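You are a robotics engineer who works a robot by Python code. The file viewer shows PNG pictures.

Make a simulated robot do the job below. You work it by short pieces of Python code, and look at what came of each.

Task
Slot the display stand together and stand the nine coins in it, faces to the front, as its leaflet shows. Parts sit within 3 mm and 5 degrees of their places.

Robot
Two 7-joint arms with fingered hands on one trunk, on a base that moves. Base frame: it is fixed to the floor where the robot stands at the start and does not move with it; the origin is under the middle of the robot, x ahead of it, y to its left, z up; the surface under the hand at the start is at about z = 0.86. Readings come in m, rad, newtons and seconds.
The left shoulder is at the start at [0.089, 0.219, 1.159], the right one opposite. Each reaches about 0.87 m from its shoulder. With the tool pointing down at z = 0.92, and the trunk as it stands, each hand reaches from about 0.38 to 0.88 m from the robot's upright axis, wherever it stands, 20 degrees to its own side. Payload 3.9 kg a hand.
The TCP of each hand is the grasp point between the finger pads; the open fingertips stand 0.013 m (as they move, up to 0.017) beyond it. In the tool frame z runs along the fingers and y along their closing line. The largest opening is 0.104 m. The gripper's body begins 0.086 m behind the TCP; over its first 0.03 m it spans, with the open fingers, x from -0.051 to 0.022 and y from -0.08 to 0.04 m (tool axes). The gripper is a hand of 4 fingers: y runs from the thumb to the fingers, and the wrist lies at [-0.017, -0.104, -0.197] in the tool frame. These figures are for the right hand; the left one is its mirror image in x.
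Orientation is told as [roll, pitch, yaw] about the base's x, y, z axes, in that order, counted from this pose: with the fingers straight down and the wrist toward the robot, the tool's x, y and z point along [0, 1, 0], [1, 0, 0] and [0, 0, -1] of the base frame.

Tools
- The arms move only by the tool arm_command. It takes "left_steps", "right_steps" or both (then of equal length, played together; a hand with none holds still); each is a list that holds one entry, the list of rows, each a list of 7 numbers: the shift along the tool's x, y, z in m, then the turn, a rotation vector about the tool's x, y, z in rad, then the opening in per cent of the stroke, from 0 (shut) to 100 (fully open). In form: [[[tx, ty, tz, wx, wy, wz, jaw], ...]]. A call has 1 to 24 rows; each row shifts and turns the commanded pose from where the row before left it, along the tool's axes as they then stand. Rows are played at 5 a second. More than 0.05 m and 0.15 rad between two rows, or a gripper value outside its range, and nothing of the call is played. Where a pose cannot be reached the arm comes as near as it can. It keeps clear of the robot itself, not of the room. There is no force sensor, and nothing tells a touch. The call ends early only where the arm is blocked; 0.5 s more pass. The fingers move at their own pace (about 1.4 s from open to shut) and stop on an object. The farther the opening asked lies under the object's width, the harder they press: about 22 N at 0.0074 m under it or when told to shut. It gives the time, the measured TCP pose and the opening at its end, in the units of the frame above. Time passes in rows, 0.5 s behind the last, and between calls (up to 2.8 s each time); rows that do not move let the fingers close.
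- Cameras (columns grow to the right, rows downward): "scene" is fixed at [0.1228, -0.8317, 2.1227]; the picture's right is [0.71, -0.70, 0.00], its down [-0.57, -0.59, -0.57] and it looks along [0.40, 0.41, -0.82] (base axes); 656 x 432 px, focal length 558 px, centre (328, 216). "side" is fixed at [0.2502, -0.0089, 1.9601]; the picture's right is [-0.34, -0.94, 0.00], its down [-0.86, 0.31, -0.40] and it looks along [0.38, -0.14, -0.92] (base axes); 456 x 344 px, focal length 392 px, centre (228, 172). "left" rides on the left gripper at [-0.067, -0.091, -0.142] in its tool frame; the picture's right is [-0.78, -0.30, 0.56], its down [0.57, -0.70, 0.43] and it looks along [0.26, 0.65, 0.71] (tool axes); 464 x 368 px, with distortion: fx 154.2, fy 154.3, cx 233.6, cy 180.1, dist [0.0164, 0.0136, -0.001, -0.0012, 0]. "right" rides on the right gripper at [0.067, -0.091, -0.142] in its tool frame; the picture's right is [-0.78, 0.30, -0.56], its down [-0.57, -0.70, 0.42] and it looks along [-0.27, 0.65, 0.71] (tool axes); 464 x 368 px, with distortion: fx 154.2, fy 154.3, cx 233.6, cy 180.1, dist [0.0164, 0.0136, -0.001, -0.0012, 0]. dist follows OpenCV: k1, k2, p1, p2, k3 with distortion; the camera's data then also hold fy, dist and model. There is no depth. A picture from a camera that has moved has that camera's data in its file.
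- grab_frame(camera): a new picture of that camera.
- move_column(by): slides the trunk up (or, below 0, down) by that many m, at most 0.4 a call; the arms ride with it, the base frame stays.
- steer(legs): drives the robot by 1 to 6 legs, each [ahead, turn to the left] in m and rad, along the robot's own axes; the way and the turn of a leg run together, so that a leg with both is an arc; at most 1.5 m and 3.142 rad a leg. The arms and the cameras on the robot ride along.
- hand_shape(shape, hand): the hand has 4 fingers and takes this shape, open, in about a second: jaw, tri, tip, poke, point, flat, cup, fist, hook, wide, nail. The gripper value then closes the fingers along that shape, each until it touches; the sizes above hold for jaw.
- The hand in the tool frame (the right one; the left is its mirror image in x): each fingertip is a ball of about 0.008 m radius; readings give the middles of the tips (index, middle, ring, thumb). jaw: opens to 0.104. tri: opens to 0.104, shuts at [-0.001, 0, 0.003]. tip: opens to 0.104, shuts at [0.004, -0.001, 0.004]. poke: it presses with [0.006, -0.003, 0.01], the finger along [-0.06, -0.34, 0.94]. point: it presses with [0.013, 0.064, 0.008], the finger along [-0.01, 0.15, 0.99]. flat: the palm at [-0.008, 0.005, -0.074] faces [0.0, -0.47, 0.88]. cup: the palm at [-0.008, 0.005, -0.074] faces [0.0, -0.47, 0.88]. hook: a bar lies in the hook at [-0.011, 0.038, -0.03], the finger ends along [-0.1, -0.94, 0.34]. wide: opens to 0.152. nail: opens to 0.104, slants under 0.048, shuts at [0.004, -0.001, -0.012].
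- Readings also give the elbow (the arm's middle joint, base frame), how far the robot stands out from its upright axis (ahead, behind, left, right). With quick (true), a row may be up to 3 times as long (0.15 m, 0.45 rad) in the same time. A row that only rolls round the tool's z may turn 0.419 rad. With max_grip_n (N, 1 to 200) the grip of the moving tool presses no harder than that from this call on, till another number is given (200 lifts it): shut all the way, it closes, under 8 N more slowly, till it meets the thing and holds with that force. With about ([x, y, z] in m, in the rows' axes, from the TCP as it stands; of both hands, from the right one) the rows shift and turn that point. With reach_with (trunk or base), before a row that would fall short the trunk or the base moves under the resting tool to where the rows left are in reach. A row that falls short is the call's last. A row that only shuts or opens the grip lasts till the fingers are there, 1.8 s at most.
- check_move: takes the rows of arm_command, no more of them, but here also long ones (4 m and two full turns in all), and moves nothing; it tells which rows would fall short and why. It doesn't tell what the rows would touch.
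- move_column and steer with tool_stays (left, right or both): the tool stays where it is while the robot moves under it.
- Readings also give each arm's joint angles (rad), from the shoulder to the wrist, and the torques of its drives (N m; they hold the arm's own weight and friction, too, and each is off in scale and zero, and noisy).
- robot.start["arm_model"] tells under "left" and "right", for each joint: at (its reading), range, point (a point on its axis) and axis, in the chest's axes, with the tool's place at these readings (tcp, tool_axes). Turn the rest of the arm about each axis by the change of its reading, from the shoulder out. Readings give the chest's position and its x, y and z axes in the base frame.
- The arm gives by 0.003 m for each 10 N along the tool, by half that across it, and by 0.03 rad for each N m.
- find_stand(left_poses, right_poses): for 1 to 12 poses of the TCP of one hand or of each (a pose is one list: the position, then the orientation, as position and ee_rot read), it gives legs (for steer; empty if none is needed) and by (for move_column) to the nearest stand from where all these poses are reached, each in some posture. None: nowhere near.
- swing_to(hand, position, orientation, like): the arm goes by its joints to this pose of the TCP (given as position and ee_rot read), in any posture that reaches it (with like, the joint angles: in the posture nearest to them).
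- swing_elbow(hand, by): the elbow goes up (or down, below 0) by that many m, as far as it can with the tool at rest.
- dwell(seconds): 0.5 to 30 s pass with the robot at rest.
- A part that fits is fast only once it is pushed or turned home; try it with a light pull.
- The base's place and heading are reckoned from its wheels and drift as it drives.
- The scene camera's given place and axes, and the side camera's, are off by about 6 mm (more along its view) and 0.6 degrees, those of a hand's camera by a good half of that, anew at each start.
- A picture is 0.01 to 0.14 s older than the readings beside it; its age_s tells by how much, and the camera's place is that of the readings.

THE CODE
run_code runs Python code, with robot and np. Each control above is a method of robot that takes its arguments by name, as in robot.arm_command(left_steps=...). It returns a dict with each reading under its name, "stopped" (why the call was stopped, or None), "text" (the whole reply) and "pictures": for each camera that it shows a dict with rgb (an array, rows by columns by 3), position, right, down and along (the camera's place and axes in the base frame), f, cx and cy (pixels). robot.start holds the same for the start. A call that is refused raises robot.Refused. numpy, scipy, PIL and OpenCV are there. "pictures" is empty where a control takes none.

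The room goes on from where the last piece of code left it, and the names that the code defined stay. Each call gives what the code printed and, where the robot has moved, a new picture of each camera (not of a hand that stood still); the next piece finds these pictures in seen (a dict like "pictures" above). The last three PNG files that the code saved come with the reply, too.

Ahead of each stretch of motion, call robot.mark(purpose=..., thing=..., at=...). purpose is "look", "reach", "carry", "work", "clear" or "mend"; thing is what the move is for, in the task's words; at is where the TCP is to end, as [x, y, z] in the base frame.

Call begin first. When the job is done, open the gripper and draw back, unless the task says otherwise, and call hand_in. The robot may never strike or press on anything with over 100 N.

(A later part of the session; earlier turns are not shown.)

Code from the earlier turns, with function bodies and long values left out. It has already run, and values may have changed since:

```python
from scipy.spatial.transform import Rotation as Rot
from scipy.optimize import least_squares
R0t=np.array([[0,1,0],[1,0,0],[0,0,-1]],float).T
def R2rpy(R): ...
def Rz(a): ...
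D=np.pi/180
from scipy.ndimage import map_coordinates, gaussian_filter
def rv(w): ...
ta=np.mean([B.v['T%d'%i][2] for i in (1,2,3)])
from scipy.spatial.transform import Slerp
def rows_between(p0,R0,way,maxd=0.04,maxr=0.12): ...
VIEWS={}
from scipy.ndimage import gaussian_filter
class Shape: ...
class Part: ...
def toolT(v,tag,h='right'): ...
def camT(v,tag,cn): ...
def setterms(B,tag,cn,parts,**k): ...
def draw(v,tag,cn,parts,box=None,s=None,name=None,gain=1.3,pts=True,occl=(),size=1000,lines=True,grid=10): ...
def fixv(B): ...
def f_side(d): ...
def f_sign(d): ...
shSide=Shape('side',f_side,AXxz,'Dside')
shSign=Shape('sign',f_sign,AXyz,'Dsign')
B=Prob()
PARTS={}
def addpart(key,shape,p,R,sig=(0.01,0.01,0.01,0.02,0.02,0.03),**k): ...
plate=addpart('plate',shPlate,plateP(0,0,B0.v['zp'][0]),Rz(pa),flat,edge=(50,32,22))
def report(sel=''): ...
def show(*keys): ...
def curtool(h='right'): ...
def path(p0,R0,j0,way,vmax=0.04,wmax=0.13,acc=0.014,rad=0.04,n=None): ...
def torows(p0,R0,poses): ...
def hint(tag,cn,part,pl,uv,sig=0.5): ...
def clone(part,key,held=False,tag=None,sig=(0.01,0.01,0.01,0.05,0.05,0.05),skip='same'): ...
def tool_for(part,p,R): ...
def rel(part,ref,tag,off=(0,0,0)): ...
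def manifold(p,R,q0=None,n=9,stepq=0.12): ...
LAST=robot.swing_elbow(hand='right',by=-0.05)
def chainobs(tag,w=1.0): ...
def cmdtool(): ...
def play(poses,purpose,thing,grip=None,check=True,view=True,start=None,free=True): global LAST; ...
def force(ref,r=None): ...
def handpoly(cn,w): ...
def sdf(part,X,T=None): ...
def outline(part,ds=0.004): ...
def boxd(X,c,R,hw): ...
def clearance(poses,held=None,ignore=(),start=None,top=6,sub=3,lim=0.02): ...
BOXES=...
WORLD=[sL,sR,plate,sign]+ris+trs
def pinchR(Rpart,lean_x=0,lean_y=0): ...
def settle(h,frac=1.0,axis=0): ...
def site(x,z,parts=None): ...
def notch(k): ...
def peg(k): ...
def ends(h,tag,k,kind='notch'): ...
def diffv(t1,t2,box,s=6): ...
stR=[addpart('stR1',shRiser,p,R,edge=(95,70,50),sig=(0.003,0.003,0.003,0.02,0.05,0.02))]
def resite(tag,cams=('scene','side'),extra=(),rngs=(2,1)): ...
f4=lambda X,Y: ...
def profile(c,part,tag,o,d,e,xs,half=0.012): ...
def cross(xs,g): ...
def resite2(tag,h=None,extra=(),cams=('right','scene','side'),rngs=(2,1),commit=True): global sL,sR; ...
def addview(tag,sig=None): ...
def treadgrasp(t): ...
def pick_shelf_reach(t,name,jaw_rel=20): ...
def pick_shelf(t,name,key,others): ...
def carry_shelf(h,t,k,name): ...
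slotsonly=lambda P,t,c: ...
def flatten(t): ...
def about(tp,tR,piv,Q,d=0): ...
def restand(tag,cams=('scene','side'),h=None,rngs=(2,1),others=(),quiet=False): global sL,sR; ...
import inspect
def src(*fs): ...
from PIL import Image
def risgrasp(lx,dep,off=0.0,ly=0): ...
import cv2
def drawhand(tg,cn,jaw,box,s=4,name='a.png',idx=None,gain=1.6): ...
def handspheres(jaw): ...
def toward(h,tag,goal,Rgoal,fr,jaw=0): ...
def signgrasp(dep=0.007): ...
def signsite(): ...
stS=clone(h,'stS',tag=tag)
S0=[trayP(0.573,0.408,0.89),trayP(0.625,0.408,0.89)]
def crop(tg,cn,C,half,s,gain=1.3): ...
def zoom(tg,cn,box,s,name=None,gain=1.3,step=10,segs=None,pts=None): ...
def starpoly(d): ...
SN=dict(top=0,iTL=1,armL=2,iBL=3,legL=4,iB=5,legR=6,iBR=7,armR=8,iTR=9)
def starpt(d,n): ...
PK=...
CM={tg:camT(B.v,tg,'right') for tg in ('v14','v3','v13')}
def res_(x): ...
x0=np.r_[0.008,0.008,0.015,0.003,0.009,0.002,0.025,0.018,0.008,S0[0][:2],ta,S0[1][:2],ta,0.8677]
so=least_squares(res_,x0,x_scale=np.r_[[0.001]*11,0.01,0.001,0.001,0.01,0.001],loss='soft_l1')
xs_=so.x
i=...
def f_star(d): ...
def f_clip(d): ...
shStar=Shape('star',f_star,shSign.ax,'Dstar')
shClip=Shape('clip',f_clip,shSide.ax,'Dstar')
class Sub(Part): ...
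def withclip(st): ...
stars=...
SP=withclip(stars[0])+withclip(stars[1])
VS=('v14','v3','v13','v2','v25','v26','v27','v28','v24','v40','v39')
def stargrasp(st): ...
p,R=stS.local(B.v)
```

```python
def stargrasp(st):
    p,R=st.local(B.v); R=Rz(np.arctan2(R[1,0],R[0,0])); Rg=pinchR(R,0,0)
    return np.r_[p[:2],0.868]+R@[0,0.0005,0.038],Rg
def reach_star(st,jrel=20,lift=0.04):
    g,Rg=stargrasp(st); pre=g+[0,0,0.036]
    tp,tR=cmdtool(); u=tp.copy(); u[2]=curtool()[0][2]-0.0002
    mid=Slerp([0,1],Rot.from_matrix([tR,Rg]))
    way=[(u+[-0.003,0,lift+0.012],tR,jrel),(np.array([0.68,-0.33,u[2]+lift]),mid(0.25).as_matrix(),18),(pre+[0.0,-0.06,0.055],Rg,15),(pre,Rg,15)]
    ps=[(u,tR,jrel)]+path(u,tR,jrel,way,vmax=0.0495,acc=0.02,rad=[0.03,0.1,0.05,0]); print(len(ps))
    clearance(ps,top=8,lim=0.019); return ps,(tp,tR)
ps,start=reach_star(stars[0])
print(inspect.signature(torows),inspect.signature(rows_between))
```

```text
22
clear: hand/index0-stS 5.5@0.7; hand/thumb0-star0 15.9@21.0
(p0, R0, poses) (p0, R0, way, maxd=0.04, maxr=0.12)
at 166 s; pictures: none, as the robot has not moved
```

```python
tag=play(ps,'reach','first star topper',start=start)
def restar(st,tag,others=()):
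    n=clone(st,st.key.split('@')[0]+'@'+tag,tag=tag,sig=(0.002,0.002,0.0003,0.002,0.002,0.03)); P_=withclip(n)
    for rng in (4,2,1):
        for cn in ('right','scene','side'): setterms(B,tag,cn,P_+list(others),rng=rng,step=3)
        B.solve(free=[n.key,'d_'+tag+'right'])
    print(rel(n,st,tag)); show(n.key,'d_'+tag+'right'); report(tag+'|'); return n
t=restar(stars[0],tag,[stars[1],stars[1].clip])
draw(B.v,tag,'right',[t,t.clip,stars[1],stars[1].clip],box=(170,170,290,290),s=8,name='a.png',pts=False)
restand(tag)
```

```text
t 171.9 stopped None pos [0.6445, 0.2734, 0.9406] rpy [-0.3 -2.  -2.9] w 0.0174 
 q [1.466, 0.14, -1.333, 1.454, 0.766, -1.663, 1.777] elbow [0.5125, -0.0829, 1.1207] chest z 1.1463 
 tau [14.75, 2.83, 10.2, 0.54, -1.99, -0.06, 0.02] 
 tips [[0.008, 0.0158, 0.0041], [-0.0116, 0.0151, 0.0036], [-0.0317, 0.0162, 0.0001], [-0.0007, -0.0169, 0.0036]]
["right joints allow a turn about the tool's z of: [0.698, -2.443]"]
v67 22 rows; off goal mm [-0.65 -1.81 -0.91] deg [ 0.01 -0.03  0.14]
(array([ 1.4929, -0.4697,  0.045 ]), array([ 0.0128,  0.0002, -0.428 ]))
star0@v67 [646.7 275.5 867.2] rot [ 0.01  0.   -0.43] sd [0.6  0.62 0.3 ] [0.11 0.11 0.93]
d_v67right [-0.3   0.78 -0.43 -0.44 -0.28  0.07] sd [0.59 0.6  0.68 1.75 1.77 1.79]
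('v67', 'right') star0@v67:6/0.8 star0@v67+c:5/1.1 star1+c:1/1.8
('v67', 'scene') star1:1/0.5 star1+c:2/0.7
   sideL at [  0.23 119.85   0.57] [ 0.07 -0.01  0.04]
   sideR at [  -0.36 -120.01    0.46] [-0.18  0.06 -0.13]
   stT1 at [-64.99   0.56  40.46] [ 0.    0.   -0.05]
   stT2 at [-4.83 -0.24 75.57] [ 0.01  0.   -0.08]
   stT3 at [ 55.08   0.32 110.94] [ 0.01  0.   -0.02]
   stR1 at [-85.68  -2.6   27.8 ] [ 0.02 -0.16 -0.31]
   stR2 at [-25.01  -1.58  62.45] [ 0.02 -0.08 -0.16]
   stR3 at [34.24 -1.24 98.94] [ 0.02 -0.71 -0.06]
   stS at [ 88.01  -0.   214.16] [-0.06  0.22 -0.1 ]
('v67', 'right') star0@v67:6/0.8 star0@v67+c:5/1.1 star1+c:1/1.8
('v67', 'scene') star1:1/0.5 star1+c:2/0.7 sideL@v67:18/0.4 sideR@v67:20/1.0 stT1@v67:16/0.6 stT2@v67:16/0.4 stT3@v67:16/0.6 stR1@v67:16/0.6 stR2@v67:15/0.2 stR3@v67:16/0.2 stS@v67:34/0.5
('v67', 'side') sideL@v67:16/0.8 sideR@v67:14/0.7 stT1@v67:16/0.6 stT2@v67:16/0.5 stT3@v67:16/0.5 stR1@v67:15/0.6 stR2@v67:15/0.4 stR3@v67:15/0.1 stS@v67:34/0.4
at 172 s; pictures: scene, right, side, a.png
```

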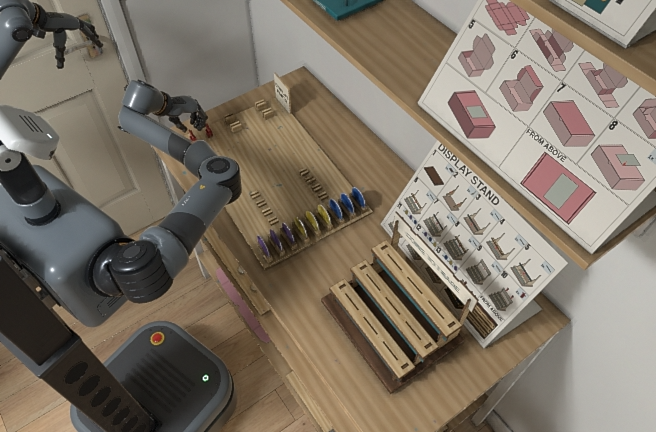

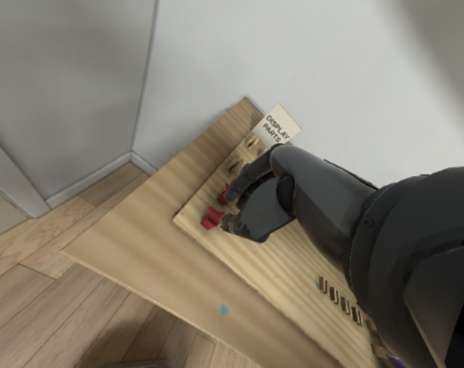

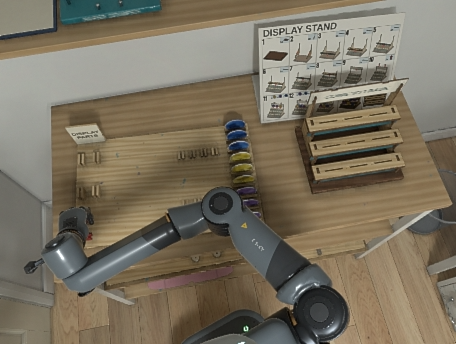

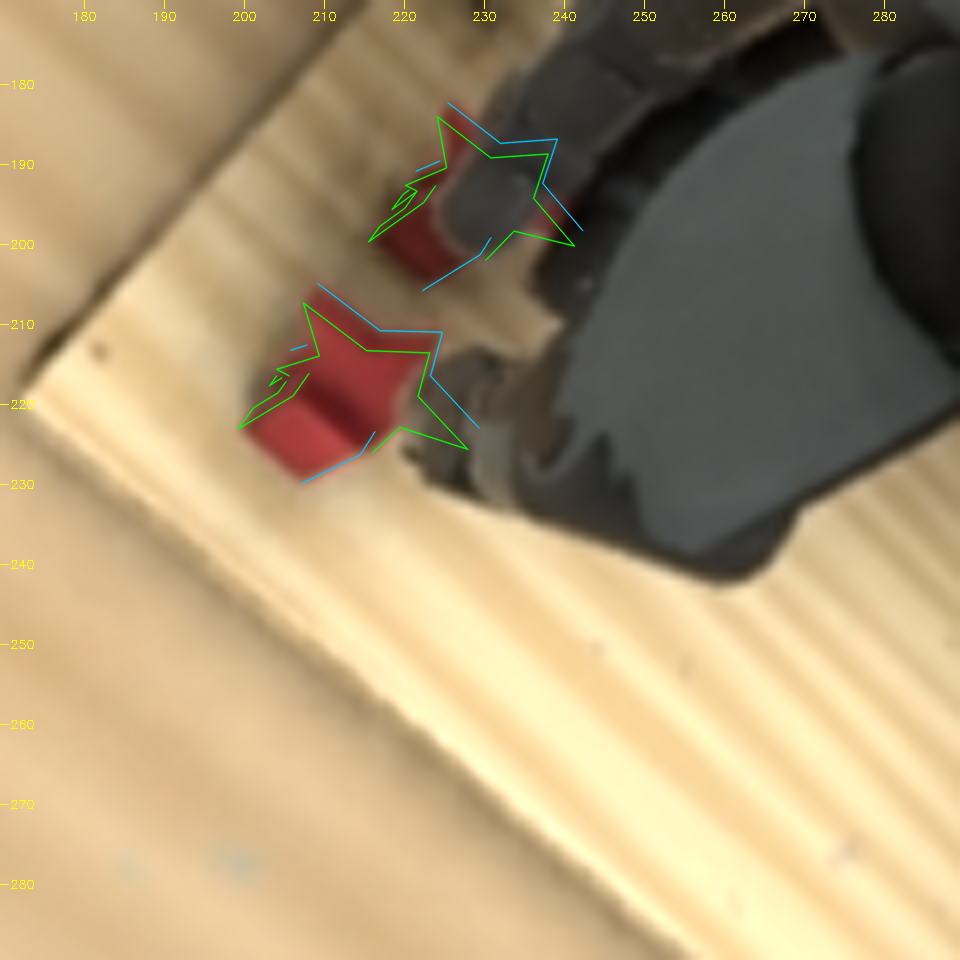

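```python
def grab_star(t,name,key,others,dz=0.0007,dx=-0.0003):
    g,Rg=stargrasp(t); g=g+[dx,0,dz]; tp,tR=curtool(); print((g-tp)*1000)
    ps=path(tp,tR,15,[(g+[0,0,0.018],Rg,15),(g,Rg,15)],vmax=0.013,acc=0.005,rad=0.005)
    ref=LAST
    tag=play(ps+[(g,Rg,0)],'reach',name,free=False)
    h=clone(t,key,held=True,tag=tag); print(force(ref)); return h,tag
def fitstar(h0,tag,others=(),rngs=(3,2,1),sig=(0.003,0.003,0.003,0.08,0.08,0.05),cams=('right','scene','side'),quiet=False):
    key=h0.key.split('@')[0]+'@'+tag
    while key in PARTS: key+='x'
    p0,R0_=h0.local(B.v); h=addpart(key,h0.shape,p0,R0_,sig,held=True,edge=h0.edge); P_=withclip(h)
    # the plate lies between the pads
    def pinch(v):
        p,R=h.local(v); tips=np.array(VIEWS[(tag,'right')].read[TIPK]); L=(tips-p)@R
        return np.array([((L[0,0]+L[1,0])/2+L[3,0])/2/0.0005,(L[0,0]-L[1,0])/0.001])
    B.term(pinch,[key],'prior')
    for rng in rngs:
        for cn in cams: setterms(B,tag,cn,P_+list(others),rng=rng,step=2)
        B.solve(free=[key,'d_'+tag+'right'])
    p,R=h.local(B.v); 
    if not quiet: report(tag+'|'); show(key,'d_'+tag+'right')
    print('hold',(p*1000).round(1),(Rot.from_matrix(R0t@R).as_rotvec()/D).round(1)); return h
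print([k for k in LAST.keys()])
h,tag=grab_star(t,'first star topper','holdA1',[])
```

```text
['stopped', 'text', 'time', 'left_position', 'left_ee_rot', 'left_width', 'left_shape', 'left_fingertips', 'left_joint angles', 'left_joint torques', 'left_elbow', 'right_position', 'right_ee_rot', 'right_width', 'right_shape', 'right_fingertips', 'right_joint angles', 'right_joint torques', 'right_elbow', "right joints allow a turn about the tool's z of", 'trunk travel left (down, up)', 'robot x, y, heading', 'stands out', 'chest position', 'chest axes', 'pictures']
[  0.9626   1.3657 -34.8412]
t 174.6 stopped None pos [0.6444, 0.2763, 0.9054] rpy [-0.3 -2.1 -3.6] w 0.0006 
 q [1.421, 0.11, -1.382, 1.412, 0.724, -1.621, 1.803] elbow [0.5066, -0.0833, 1.1051] chest z 1.1463 
 tau [15.05, 2.22, 9.98, 1.0, -1.82, -0.22, -0.01] 
 tips [[0.0065, 0.0071, 0.0037], [-0.0107, 0.009, 0.0034], [-0.0299, 0.0021, -0.0004], [-0.001, -0.0081, 0.0019]]
["right joints allow a turn about the tool's z of: [0.698, -2.443]"]
v68 6 rows; off goal mm [ 0.15 -0.45 -0.3 ] deg [-0.02  0.05 -0.02]
[-1.655  -0.9473  0.7127]
at 175 s; pictures: scene, right, side
```

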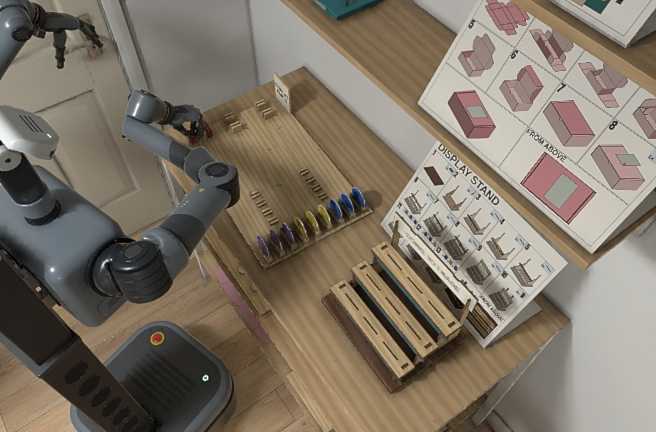

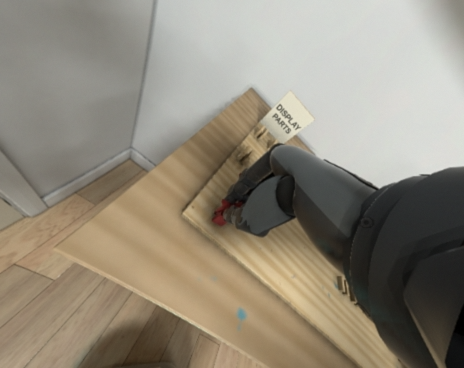

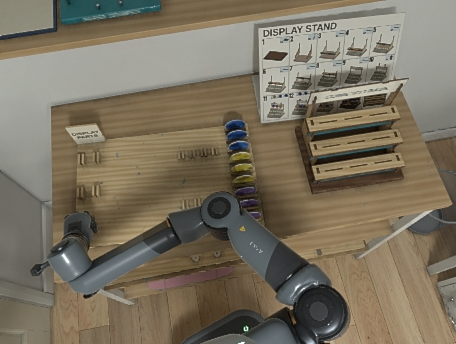

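```python
TIPK='right_fingertips'; print(LAST[TIPK])
h.clip=Sub(h,shClip)
a_=zoom(tag,'right',(200,180,260,240),14,gain=2.0)
draw(B.v,tag,'right',[h,h.clip],box=(200,180,260,240),s=14,name='b.png',pts=False,gain=2.0)
Image.fromarray(a_).save('a.png')
Image.fromarray(np.hstack([crop(tag,'scene',S0[0],22,15,gain=1.6),crop(tag,'side',S0[0],22,15,gain=1.6)])).save('c.png')
```

```text
[[0.0065, 0.0071, 0.0037], [-0.0107, 0.009, 0.0034], [-0.0299, 0.0021, -0.0004], [-0.001, -0.0081, 0.0019]]
at 175 s; pictures: b.png, a.png, c.png
```

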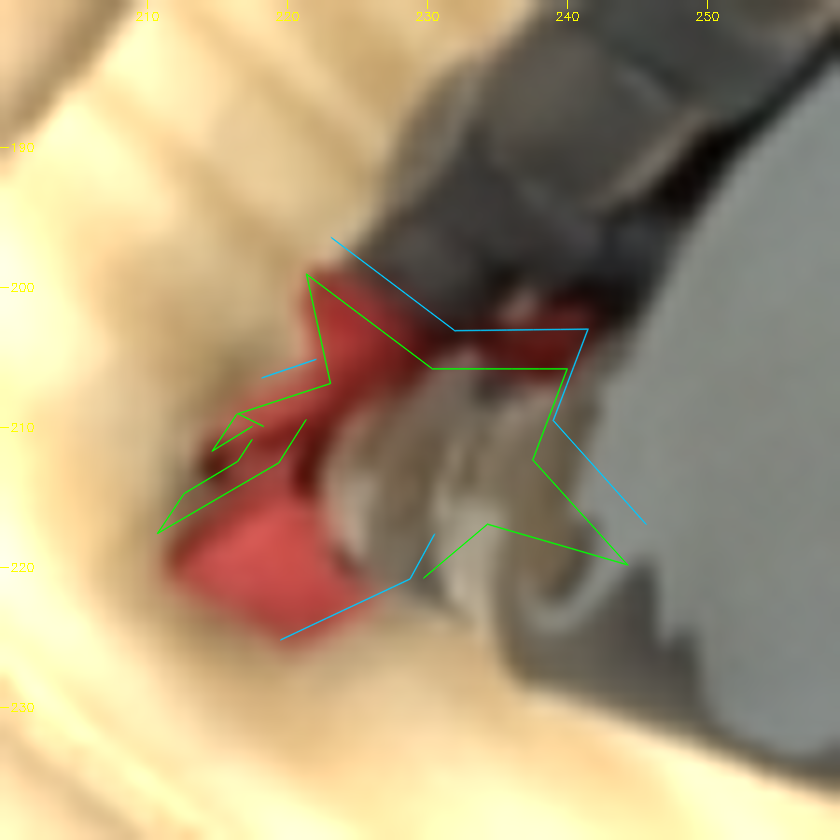

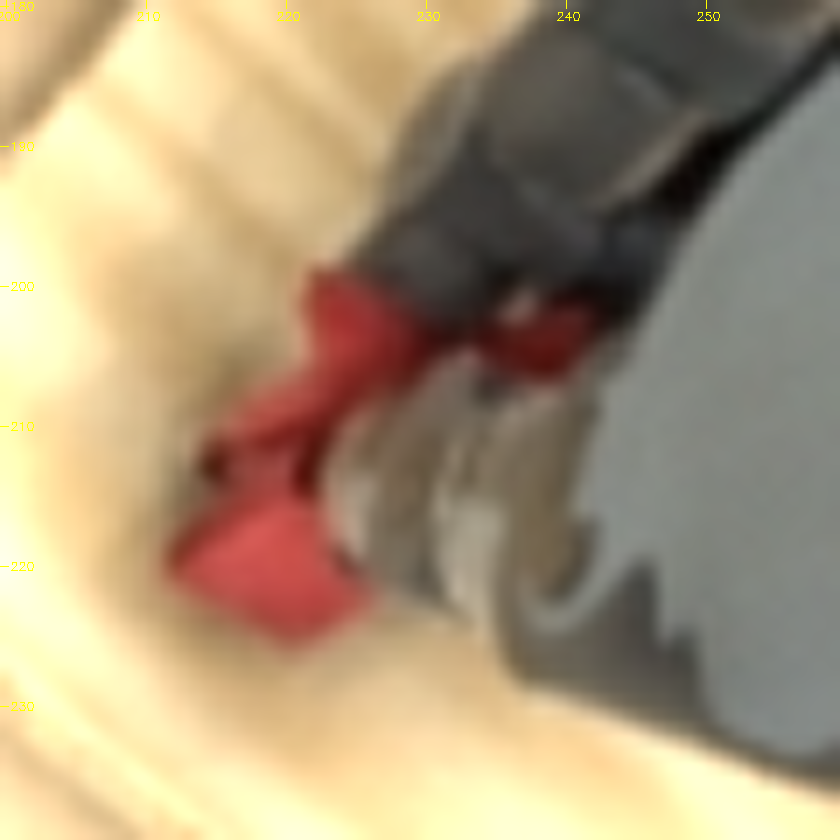

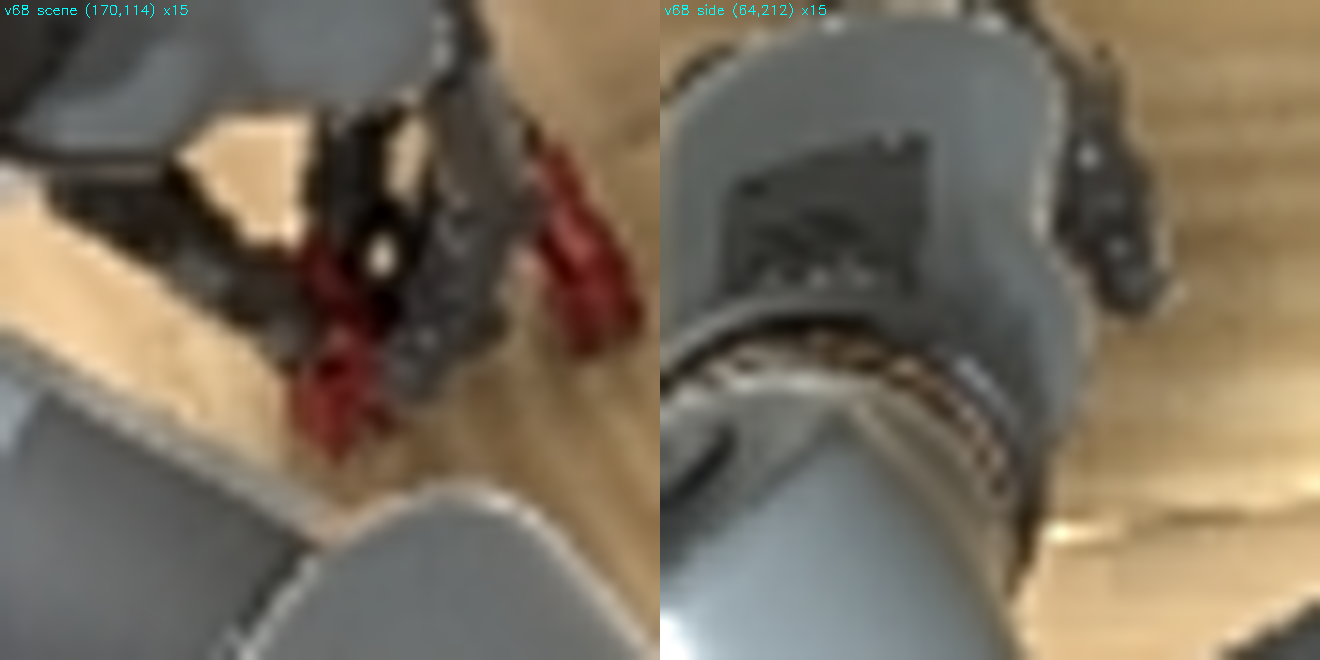

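```python
def starhints(h0,tag,pk,sig=(0.004,0.004,0.004,0.15,0.15,0.3),pinchsig=0.0006,hs=0.5):
    key=h0.key.split('@')[0]+'@'+tag
    while key in PARTS: key+='x'
    p0,R0_=h0.local(B.v); h=addpart(key,h0.shape,p0,R0_,sig,held=True,edge=h0.edge); withclip(h)
    tips=np.array(VIEWS[(tag,'right')].read[TIPK])
    def pinch(v):
        p,R=h.local(v); L=(tips-p)@R
        return np.array([((L[0,0]+L[1,0])/2+L[3,0])/2/pinchsig,(L[0,0]-L[1,0])/0.0015])
    B.term(pinch,[key],'prior')
    for n,uv in pk.items(): hint(tag,'right',h,starpt(B.v['Dstar'],n),np.array(uv),hs)
    B.solve(free=[key]); p,R=h.local(B.v); cam=camT(B.v,tag,'right'); P_,R_=h.T(B.v,tag)
    print('hold',(p*1000).round(1),(Rot.from_matrix(R0t@R).as_rotvec()/D).round(1),'tips in star',((tips-p)@R*1000).round(1).tolist())
    print({n:(cam.proj(P_+R_@starpt(B.v['Dstar'],n))-uv).round(1).tolist() for n,uv in pk.items()}); return h
def starsegs(st,tag):
    p,R=st.T(B.v,tag); d=B.v['Dstar']; out=[]
    P=starpoly(d); 
    for sx in (-1,1): out.append([p+R@[sx*d[5],y,z] for y,z in P+P[:1]])
    out.append([p+R@starpt(d,n) for n in ('ct -+','cb -+','cb --','ct --','ct -+','ct ++','cb ++','gb ++','gt ++','gt -+','gb -+','cb -+')])
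    return out
h1=starhints(h,tag,{'cb -+':(211.3,220),'cb --':(220.5,226),'ct -+':(218.5,215.2),'armR -':(221.2,200),'top +':(242.5,201.3)})
print(rel(h1,t,tag)); show(h1.key)
zoom(tag,'right',(200,180,260,240),14,'a.png',gain=2.0,segs=starsegs(h1,tag))
```

```text
hold [ 0.6 -3.9 37.3] [0.3 6.3 0.6] tips in star [[7.3, 6.0, 34.5], [9.0, -11.3, 35.1], [1.5, -30.4, 38.2], [-8.1, -1.4, 34.7]]
{'cb -+': [-0.4, 0.0], 'cb --': [0.1, 0.0], 'ct -+': [1.8, -1.2], 'armR -': [0.1, 0.4], 'top +': [-0.4, 0.1]}
(array([-2.6625,  0.0775,  1.7901]), array([-0.0766,  4.3063,  9.7639]))
holdA1@v68 [ 0.6 -3.9 37.3] rot [-0.08  4.31  9.76] sd [0.78 0.66 0.99] [0.97 1.04 2.18]
at 175 s; pictures: a.png
```

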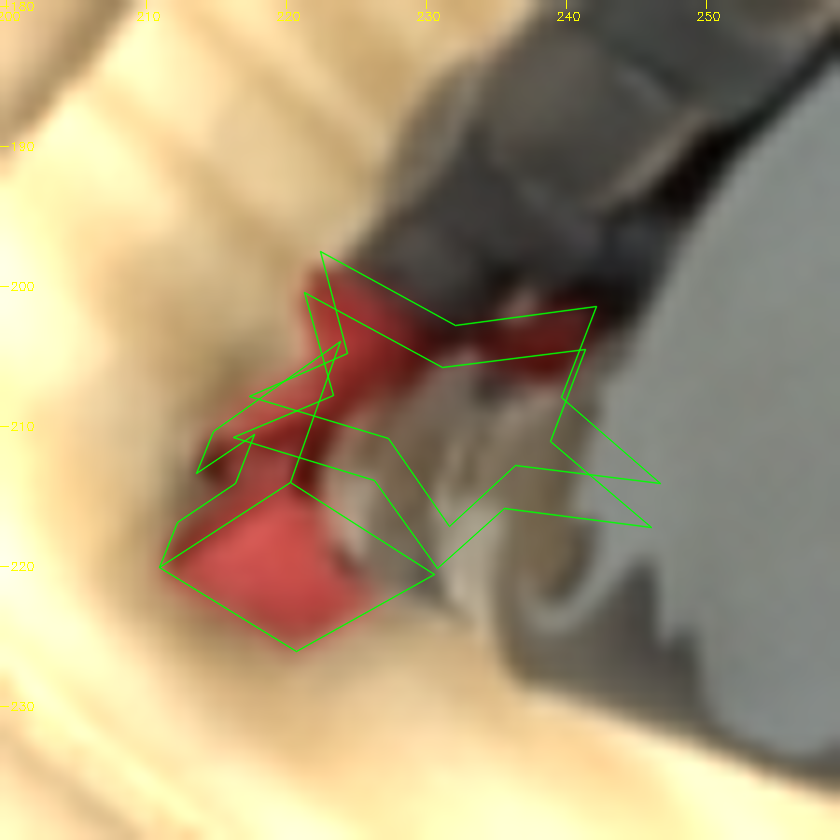

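```python
h=h1
for w_ in (stars[0],stars[0].clip): WORLD.remove(w_)
stS=stR[-1]
def starsite(sg):
    p,R=stR[-1].local(B.v); return p+R@[0,sg*B.v['Dsign'][6],0],R
def carry_star(h,sg):
    c_,Rc=starsite(sg); Rc=Rz(np.arctan2(Rc[1,0],Rc[0,0]))
    g,Rg=tool_for(h,c_+[0,0,0.011],Rc); print(g,R2rpy(Rg)/D)
    tp,tR=cmdtool(); mid=Slerp([0,1],Rot.from_matrix([tR,Rg]))
    pre=[(tp+[0,0,0.008],tR,0)]
    way=[(tp+[0,-0.015,0.085],tR,0),(np.array([0.665,-0.30,g[2]+0.01]),mid(0.7).as_matrix(),0),(g+Rc@[-0.012,0.04,0.022],Rg,0),(g,Rg,0)]
    ps=pre+path(*pre[-1],way,vmax=0.0495,acc=0.02,rad=[0.05,0.1,0.025,0]); print(len(ps))
    clearance([(a,b,4) for a,b,_ in ps],held=h.clip,top=8,lim=0.019)
    return ps,(tp,tR)
ps,start=carry_star(h,-1)
```

```text
[ 0.718  -0.6148  1.1404] [ -0.2262  -6.3416 -10.4904]
24
clear: load-tray 8.9@0.0; load-stS@v67 10.9@23.0; load-table 15.6@0.0
at 175 s; pictures: none, as the robot has not moved
```

```python
tag=play(ps,'carry','first star topper',start=start)
restand(tag,('right','scene','side'),None,quiet=True)
show('d_'+tag+'right'); print(rel(stR[-1],plate,tag))
def signsegs(tag):
    s_=stR[-1]; p,R=s_.T(B.v,tag); (P,),e=f_sign(B.v['Dsign']); return [[p+R@[x,y,z] for y,z in P+P[:1]] for x in e]
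zoom(tag,'right',(190,175,265,250),12,'a.png',gain=1.2,segs=starsegs(h,tag)+signsegs(tag))
zoom(tag,'right',(190,175,265,250),12,'b.png',gain=1.2)
C=h.T(B.v,tag)[0]
Image.fromarray(np.hstack([crop(tag,'scene',C,22,15,gain=1.2),crop(tag,'side',C,22,15,gain=1.2)])).save('c.png')
```

```text
t 180.5 stopped None pos [0.717, -0.6166, 1.1403] rpy [ -0.6  -6.6 -10.3] w 0.0 
 q [1.093, 2.025, -1.065, 1.358, 1.899, -0.958, 0.014] elbow [0.2741, -0.4656, 1.2668] chest z 1.1466 
 tau [7.19, 7.41, 10.09, -3.3, -1.11, 0.56, 0.0] 
 tips [[0.0065, 0.0071, 0.0037], [-0.0109, 0.0077, 0.0039], [-0.0299, 0.0021, -0.0004], [0.0005, -0.0069, 0.0019]]
["right joints allow a turn about the tool's z of: [2.094, -0.698]"]
v69 24 rows; off goal mm [-0.61 -1.5   1.25] deg [-0.16 -0.12  0.17]
   sideL at [  0.7  119.9    0.71] [ 0.05  0.01 -0.04]
   sideR at [  -0.23 -119.98    0.56] [-0.17  0.07 -0.09]
d_v69right [ 0.4   0.25  0.3  -1.86  0.84  0.88] sd [0.18 0.15 0.2  0.81 0.9  0.53]
(array([ 88.0205,  -0.0488, 214.2961]), array([-0.0883, -0.0292, -0.1494]))
at 180 s; pictures: scene, right, side, a.png, b.png, c.png
```

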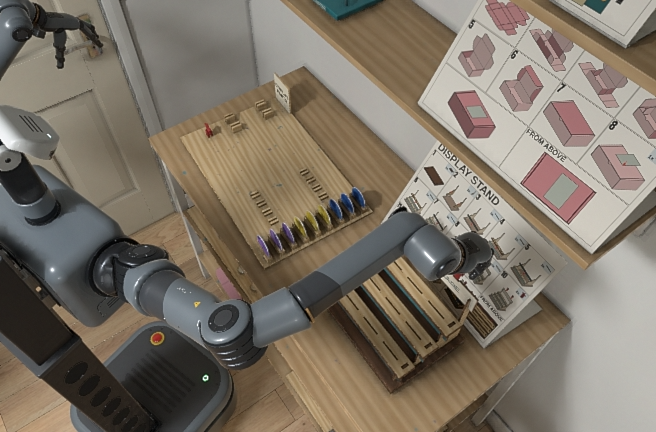

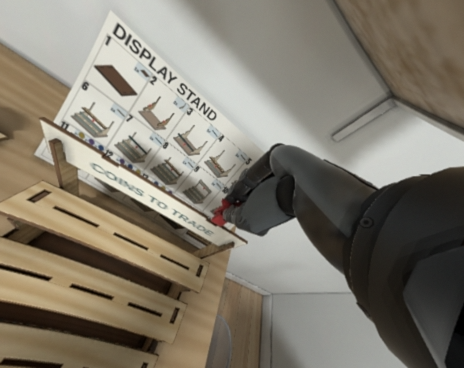

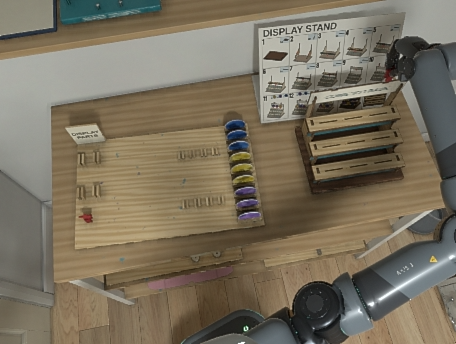

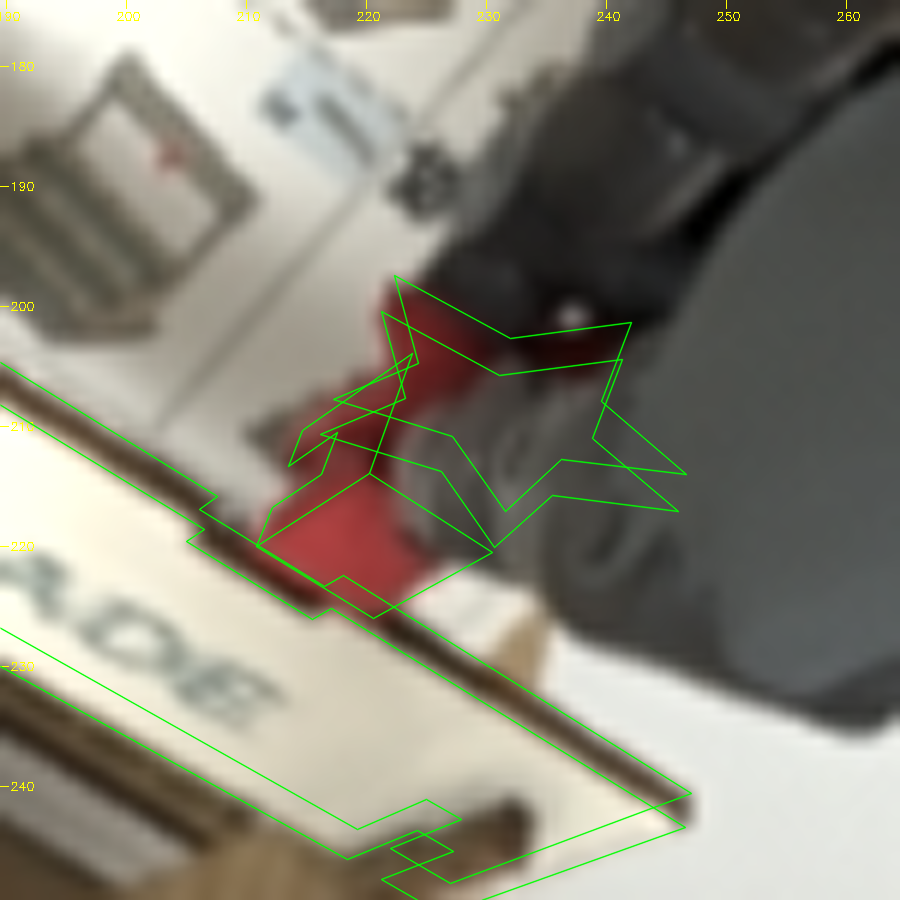

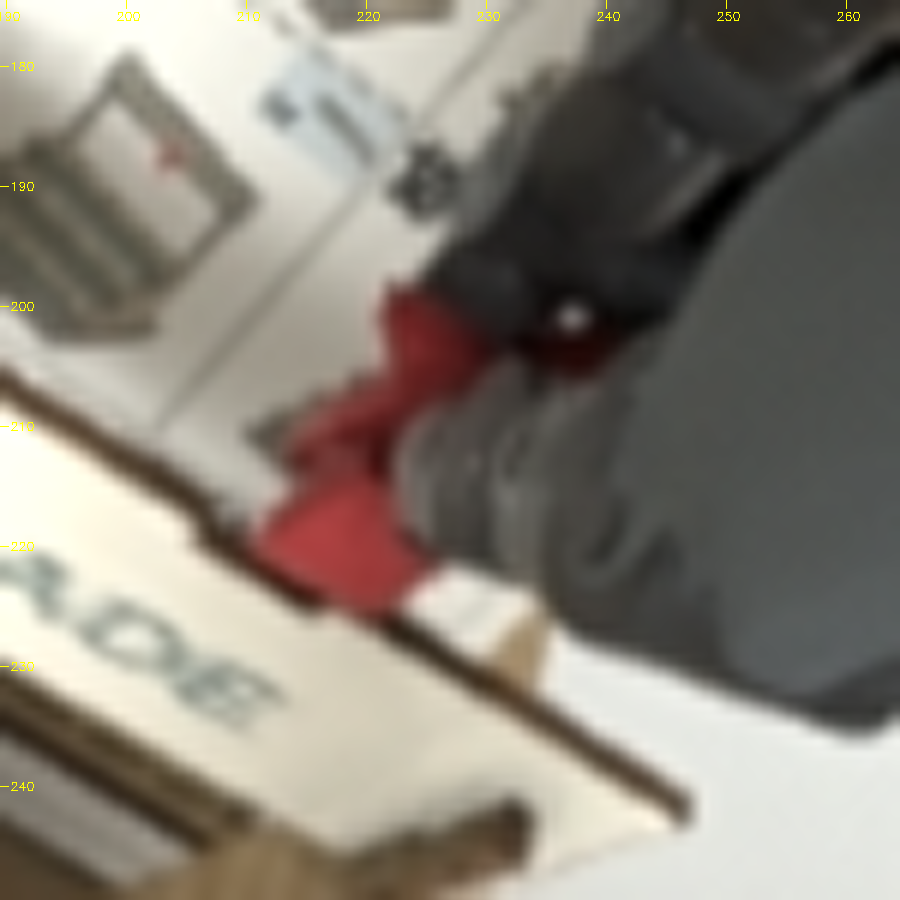

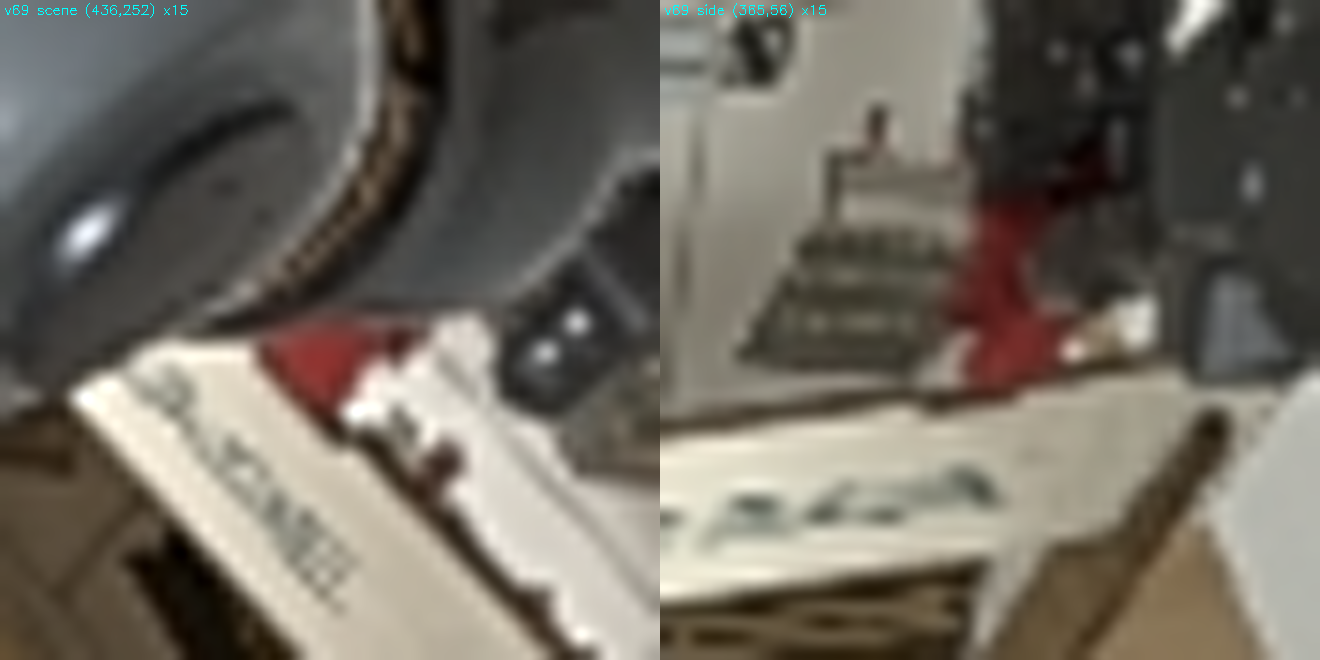

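```python
from scipy.optimize import nnls
def convex_prism(poly,e,ax):
    """planes (n,c) with n.x<=c of a convex polygon extruded; ax maps (a,b,e)->local"""
    P=np.array(poly,float); cen=P.mean(0); N=[];Cc=[]
    for i in range(len(P)):
        a,b=P[i],P[(i+1)%len(P)]; n=np.array([b[1]-a[1],a[0]-b[0]]); n/=np.linalg.norm(n)
        if n@(cen-a)>0: n=-n
        N.append(np.r_[n,0]@ax); Cc.append(n@a)
    N+= [np.array([0,0,1.])@ax,np.array([0,0,-1.])@ax]; Cc+=[e[1],-e[0]]
    return np.array(N),np.array(Cc)
def starpieces(d):
    cx,cy,ch,gx,gh,t,zc,Ro,Ri=d; P=starpoly(d); A1=np.array([[0,1.,0],[0,0,1],[1,0,0]]); A2=np.array([[1.,0,0],[0,0,1],[0,1,0]])
    out=[convex_prism([(0,zc),P[(2*k-1)%10],P[2*k],P[2*k+1]],(-t,t),A1) for k in range(5)]
    rc=lambda a,b,c_,e_:[(a,c_),(b,c_),(b,e_),(a,e_)]
    return out+[convex_prism(q,(-cy,cy),A2) for q in (rc(-cx,-gx,0,ch),rc(gx,cx,0,ch),rc(-gx,gx,gh,ch))]
def castpieces(pieces,o,dr):
    best=np.full(len(dr),np.inf); lab=np.full(len(dr),-1); k0=0
    for N,Cc in pieces:
        den=dr@N.T; num=Cc-N@o
        with np.errstate(divide='ignore',invalid='ignore'): tt=num/den
        tin=np.where(den<0,tt,-np.inf); i=tin.argmax(1); t0=tin.max(1); t1=np.where(den>0,tt,np.inf).min(1)
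        ok=(t0<t1)&(t0>0)&(t0<best-1e-9); best[ok]=t0[ok]; lab[ok]=k0+i[ok]; k0+=len(N)
    return best,lab
def labelmap(pieces,nstar=5):
    keys={}; out=[]
    for j,(N,Cc) in enumerate(pieces):
        for n,c_ in zip(N,Cc): out.append(keys.setdefault((j<nstar,)+tuple(np.round(n,2))+(round(c_,4),),len(keys)))
    return np.array(out+[-1])
def redness(img): return img[...,0]-1.12*img[...,1]
class RedView:
    def __init__(s,tag,cn,box,maskpolys=(),SS=5,sig=0.75,occl=()):
        s.tag,s.cn,s.box,s.SS,s.sig=tag,cn,box,SS,sig; x0,y0,x1,y1=box; cam=camT(B.v,tag,cn)
        X,Y=np.meshgrid(x0-0.5+(np.arange((x1-x0)*SS)+0.5)/SS,y0-0.5+(np.arange((y1-y0)*SS)+0.5)/SS); s.shape=X.shape
        gx,gy=np.meshgrid(np.arange(x0-2,x1+2),np.arange(y0-2,y1+2)); G=np.array([cam.ray(np.array(q,float)) for q in zip(gx.ravel(),gy.ravel())]).reshape(gx.shape+(3,))@cam.R
        G=G/G[...,2:]; s.dc=np.stack([map_coordinates(G[...,k],[Y.ravel()-y0+2,X.ravel()-x0+2],order=1) for k in range(3)],1)
        s.obs=redness(VIEWS[(tag,cn)].img[y0:y1,x0:x1].astype(float)); m=np.zeros(s.shape,np.uint8)
        for P in maskpolys: cv2.fillPoly(m,[np.round((np.array(P)-[x0,y0]+0.5)*SS).astype(np.int32)],1)
        s.hid=m.ravel()>0
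        s.w=(1-np.clip(s.down(m.astype(float))*4,0,1))
        s.tocc=np.full(len(s.dc),np.inf)
        for pieces,p,R in occl: s.tocc=np.minimum(s.tocc,castpieces(pieces,R.T@(cam.t-p),s.dc@cam.R.T@R)[0])
    def down(s,a):
        SS=s.SS; a=gaussian_filter(a.reshape(s.shape),s.sig*SS*0.92); return a.reshape(s.shape[0]//SS,SS,s.shape[1]//SS,SS).mean((1,3))
    def model(s,pieces,lm,p,R):
        cam=camT(B.v,s.tag,s.cn); t_,lab=castpieces(pieces,R.T@(cam.t-p),s.dc@(cam.R.T@R)); lab=lm[lab]; lab[(t_>s.tocc)|s.hid]=-1
        us=[u for u in np.unique(lab) if u>=0]; A=np.stack([s.down((lab==u).astype(float)).ravel() for u in us]+[np.ones(s.obs.size)],1); w=s.w.ravel()
        tot=A[:,:-1].sum(1); c0=np.linalg.lstsq(np.c_[tot,A[:,-1]]*w[:,None],s.obs.ravel()*w,rcond=None)[0]
        lam=0.35; n=len(us); cf=np.linalg.lstsq(np.vstack([A*w[:,None],lam*np.eye(n+1)[:n]]),np.r_[s.obs.ravel()*w,lam*np.full(n,c0[0])],rcond=None)[0]
        s.pred=(A@cf).reshape(s.obs.shape); return (s.pred-s.obs).ravel()*w
def signpieces():
    L,H_,hs,nw,nd,t,c_,w,dp=B.v['Dsign']; A1=np.array([[0,1.,0],[0,0,1],[1,0,0]]); rc=lambda a,b,c1,e_:[(a,c1),(b,c1),(b,e_),(a,e_)]
    return [convex_prism(q,(-t/2,t/2),A1) for q in (rc(-L,L,-H_,-dp),rc(-L,-c_-w/2,-dp,0),rc(-c_+w/2,c_-w/2,-dp,0),rc(c_+w/2,L,-dp,0))]
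def redfit(views,p0,R0_,frame,prior,noise=12.,it=8,verbose=True):
    """pose (p,R) in `frame` (tp,tR); prior(p,R,x)->residuals"""
    pieces=starpieces(B.v['Dstar']); lm=labelmap(pieces); tp,tR=frame; cen=np.array([0,0,0.02])
    def pose(x): R=R0_@rv(x[3:]); return p0+R0_@(cen+x[:3])-R@cen,R
    def f(x):
        p,R=pose(x); return np.concatenate([V.model(pieces,lm,tp+tR@p,tR@R)/noise for V in views]+[prior(p,R,x)])
    x=np.zeros(6); st=np.array([0.00035]*3+[0.02]*3)
    for i in range(it):
        r0=f(x); J=np.stack([(f(x+e)-f(x-e))/(2*e.sum()) for e in np.diag(st)],1); w=1/np.sqrt(np.maximum(1,np.abs(r0)/2.0)); Jw=J*w[:,None]
        dx=-np.linalg.solve(Jw.T@Jw,Jw.T@(r0*w)); x=x+dx*min(1,3/np.abs(dx/st).max())
        if np.abs(dx/st).max()<0.08: break
    r0=f(x); cov=np.linalg.inv(Jw.T@Jw)
    if verbose: print('it',i,'cost %.1f'%(r0@r0),'dx',(x[:3]*1000).round(2),(x[3:]/D).round(1),'sd',(np.sqrt(np.diag(cov))*np.r_[[1000]*3,[1/D]*3]).round(2))
    return pose(x)
def redshow(views,name):
    rows=[]
    for V in views:
        k=360//V.obs.shape[0]; f_=lambda a:cv2.resize(np.clip(a,0,255).astype(np.uint8),(360,360),interpolation=cv2.INTER_NEAREST)
        rows.append(np.hstack([f_(V.obs*1.8+40),f_(V.pred*1.8+40),f_(128+(V.obs-V.pred)*V.w*3)]))
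    Image.fromarray(np.vstack(rows)).save(name)
def pinchprior(tag,sx=0.0005,sy=0.002,loose=(0.004,0.004,0.004,0.15,0.15,0.2)):
    tips=np.array(VIEWS[(tag,'right')].read[TIPK])
    def pr(p,R,x): L=(tips-p)@R; return np.r_[((L[0,0]+L[1,0])/2+L[3,0])/2/sx,(L[0,0]-L[1,0])/sy,x/np.array(loose)]
    return pr
THUMB=[(222.2,214),(223,210.5),(226,207.5),(230,205),(232,203.5),(234.5,205.5),(238,206.5),(241,203.5),(246,200),(260,200),(260,240),(236,240),(234,224),(229,222),(225,220),(223,217)]
INDEX=[(225.5,197),(228.5,199.5),(232,201),(236,199),(246,196),(246,200),(260,200),(260,180),(230,180)]
occ=[(signpieces(),*stR[-1].local(B.v))]
Vr=RedView(tag,'right',(204,192,244,232),[THUMB,INDEX],occl=occ)
sc=lambda pts,x0,y0:[(x0+a/15-0.5,y0+b/15-0.5) for a,b in pts]
Vs=RedView(tag,'scene',(448,268,468,288),[sc([(150,335),(230,330),(300,305),(480,305),(480,200),(150,200)],436,252)],occl=occ,SS=7)
Vd=RedView(tag,'side',(379,64,401,86),[sc([(365,280),(375,240),(410,210),(400,200),(310,200),(300,100),(600,100),(600,300),(430,310),(390,305)],365,56)],occl=occ,SS=7)
fr=toolT(B.v,tag); p0,R0_=h.local(B.v)
def rep(p,R,sg):
    c_,Rc=starsite(sg); tp,tR=toolT(B.v,tag); P_,R_=tp+tR@p,tR@R
    print('   hold',(p*1000).round(1),(Rot.from_matrix(R0t@R).as_rotvec()/D).round(1),' in notch frame',(Rc.T@(P_-c_)*1000).round(2),(Rot.from_matrix(Rc.T@R_).as_rotvec()/D).round(1))
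rep(p0,R0_,-1)
import time; t0_=time.time()
p,R=redfit([Vr],p0,R0_,fr,pinchprior(tag)); rep(p,R,-1)
p,R=redfit([Vr,Vs,Vd],p,R,fr,pinchprior(tag,0.003)); rep(p,R,-1)
p,R=redfit([Vr,Vs,Vd],p,R,fr,pinchprior(tag)); rep(p,R,-1); print(time.time()-t0_)
redshow([Vr,Vs,Vd],'a.png')
```

```text
hold [ 0.6 -3.9 37.3] [0.3 6.3 0.6]  in notch frame [ 0.17 -1.21 11.8 ] [-0.  -0.2  0.2]
it 7 cost 325.0 dx [-0.34  1.11 -0.78] [1.5 3.  2.1] sd [0.36 0.25 0.57 0.33 0.42 0.8 ]
   hold [ 2.2 -5.4 37.8] [1.9 9.4 2.6]  in notch frame [-1.23  0.4  11.05] [1.5 2.8 2.3]
it 7 cost 469.2 dx [ 1.3  -0.81 -1.86] [ 0.2  0.9 -0.2] sd [0.42 0.27 0.55 0.33 0.51 0.81]
   hold [ 1.6 -4.7 39.9] [ 2.  10.3  2.4]  in notch frame [-0.3  -0.26  9.13] [1.6 3.7 2. ]
it 3 cost 470.9 dx [-0.96  0.55  1.16] [-0.  -0.8 -0.1] sd [0.29 0.2  0.4  0.32 0.41 0.78]
   hold [ 2.  -5.2 38.6] [2.  9.5 2.2]  in notch frame [-0.93  0.22 10.35] [1.6 2.9 1.9]
56.90607023239136
at 180 s; pictures: a.png
```

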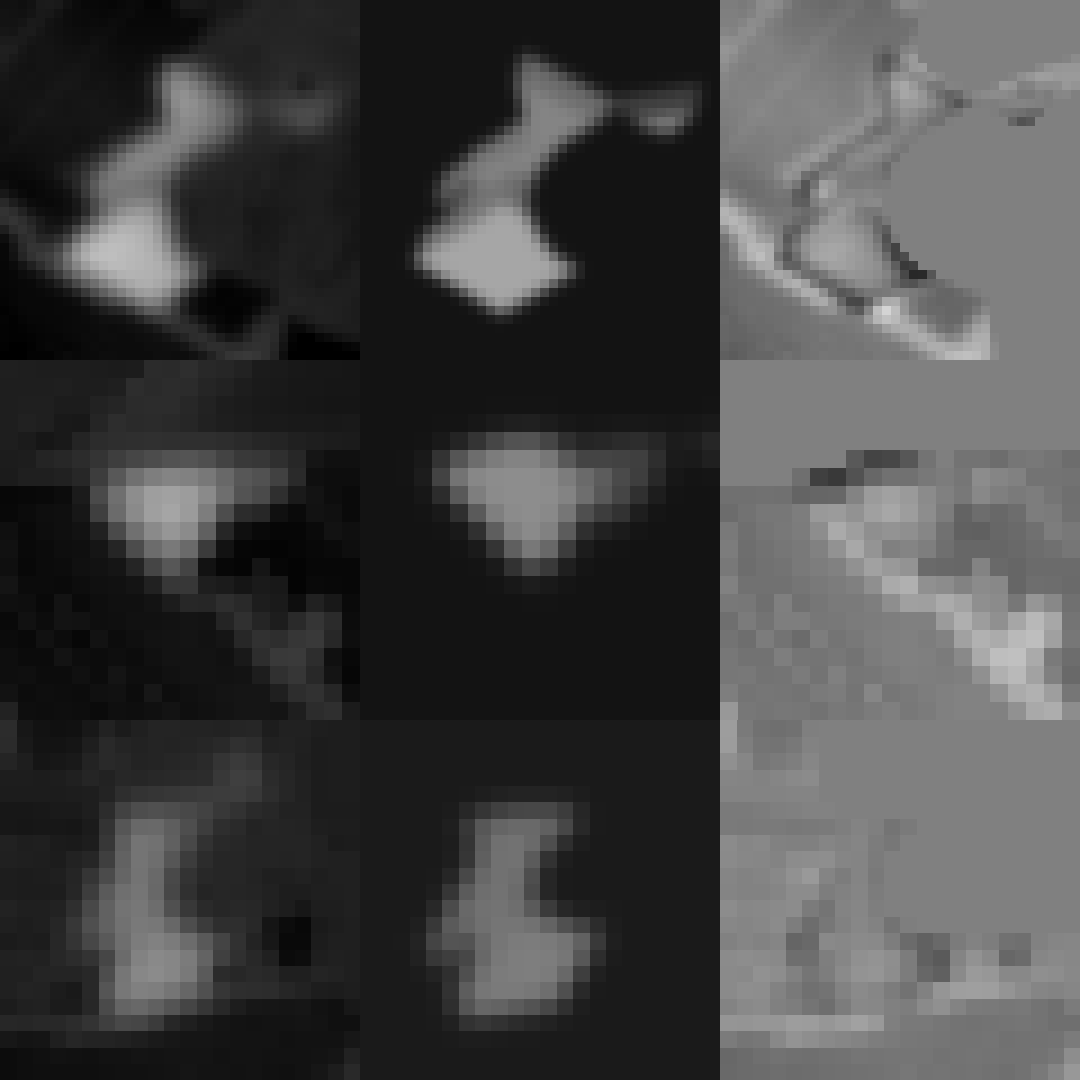

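```python
def redness(img): return img[...,0]-2.1*img[...,1]+1.17*img[...,2]
def mkviews(sg=(1.1,0.9,0.9)):
    Vr=RedView(tag,'right',(204,192,244,232),[THUMB,INDEX],occl=occ,sig=sg[0],SS=4)
    Vs=RedView(tag,'scene',(448,268,468,288),[sc([(150,335),(230,330),(300,305),(480,305),(480,200),(150,200)],436,252)],occl=occ,SS=6,sig=sg[1])
    Vd=RedView(tag,'side',(379,64,401,86),[sc([(365,280),(375,240),(410,210),(400,200),(310,200),(300,100),(600,100),(600,300),(430,310),(390,305)],365,56)],occl=occ,SS=6,sig=sg[2])
    return Vr,Vs,Vd
pcs=starpieces(B.v['Dstar']); lm_=labelmap(pcs)
for sg_ in (0.7,0.9,1.1,1.3,1.5):
    VV=mkviews((sg_,)*3); print(sg_,[round(float((V.model(pcs,lm_,fr[0]+fr[1]@(p+p0)/2,fr[1]@R0_@rv(Rot.from_matrix(R0_.T@R).as_rotvec()/2))**2).sum())) for V in VV])
VV=mkviews((1.2,1.0,1.0))
p,R=redfit(VV[:1],p0,R0_,fr,pinchprior(tag),noise=8,it=6); rep(p,R,-1)
p,R=redfit(VV,p,R,fr,pinchprior(tag,0.003),noise=8,it=5); rep(p,R,-1)
p,R=redfit(VV,p,R,fr,pinchprior(tag),noise=8,it=5); rep(p,R,-1)
redshow(VV,'a.png')
```

```text
0.7 [25154, 7266, 3741]
0.9 [17740, 5445, 2572]
1.1 [13142, 4355, 2074]
1.3 [10789, 3780, 2065]
1.5 [10176, 3580, 2354]
it 5 cost 151.0 dx [ 0.67  0.27 -2.23] [1.  1.1 0.4] sd [0.38 0.27 0.63 0.33 0.5  0.88]
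   hold [ 1.2 -3.9 39.5] [1.2 7.4 1. ]  in notch frame [ 0.47 -0.6   9.58] [0.9 0.9 0.6]
it 4 cost 248.7 dx [ 0.73 -0.42 -1.06] [ 0.1  0.6 -0.2] sd [0.38 0.24 0.53 0.31 0.6  0.82]
   hold [ 0.9 -3.5 40.6] [1.3 8.  0.7]  in notch frame [ 0.97 -0.97  8.5 ] [1.  1.5 0.4]
it 4 cost 252.0 dx [-0.85  0.44  1.1 ] [ 0.  -0.7 -0.1] sd [0.3  0.21 0.44 0.31 0.48 0.77]
   hold [ 1.3 -3.9 39.4] [1.3 7.4 0.6]  in notch frame [ 0.39 -0.55  9.63] [1.  0.8 0.2]
at 180 s; pictures: a.png
```

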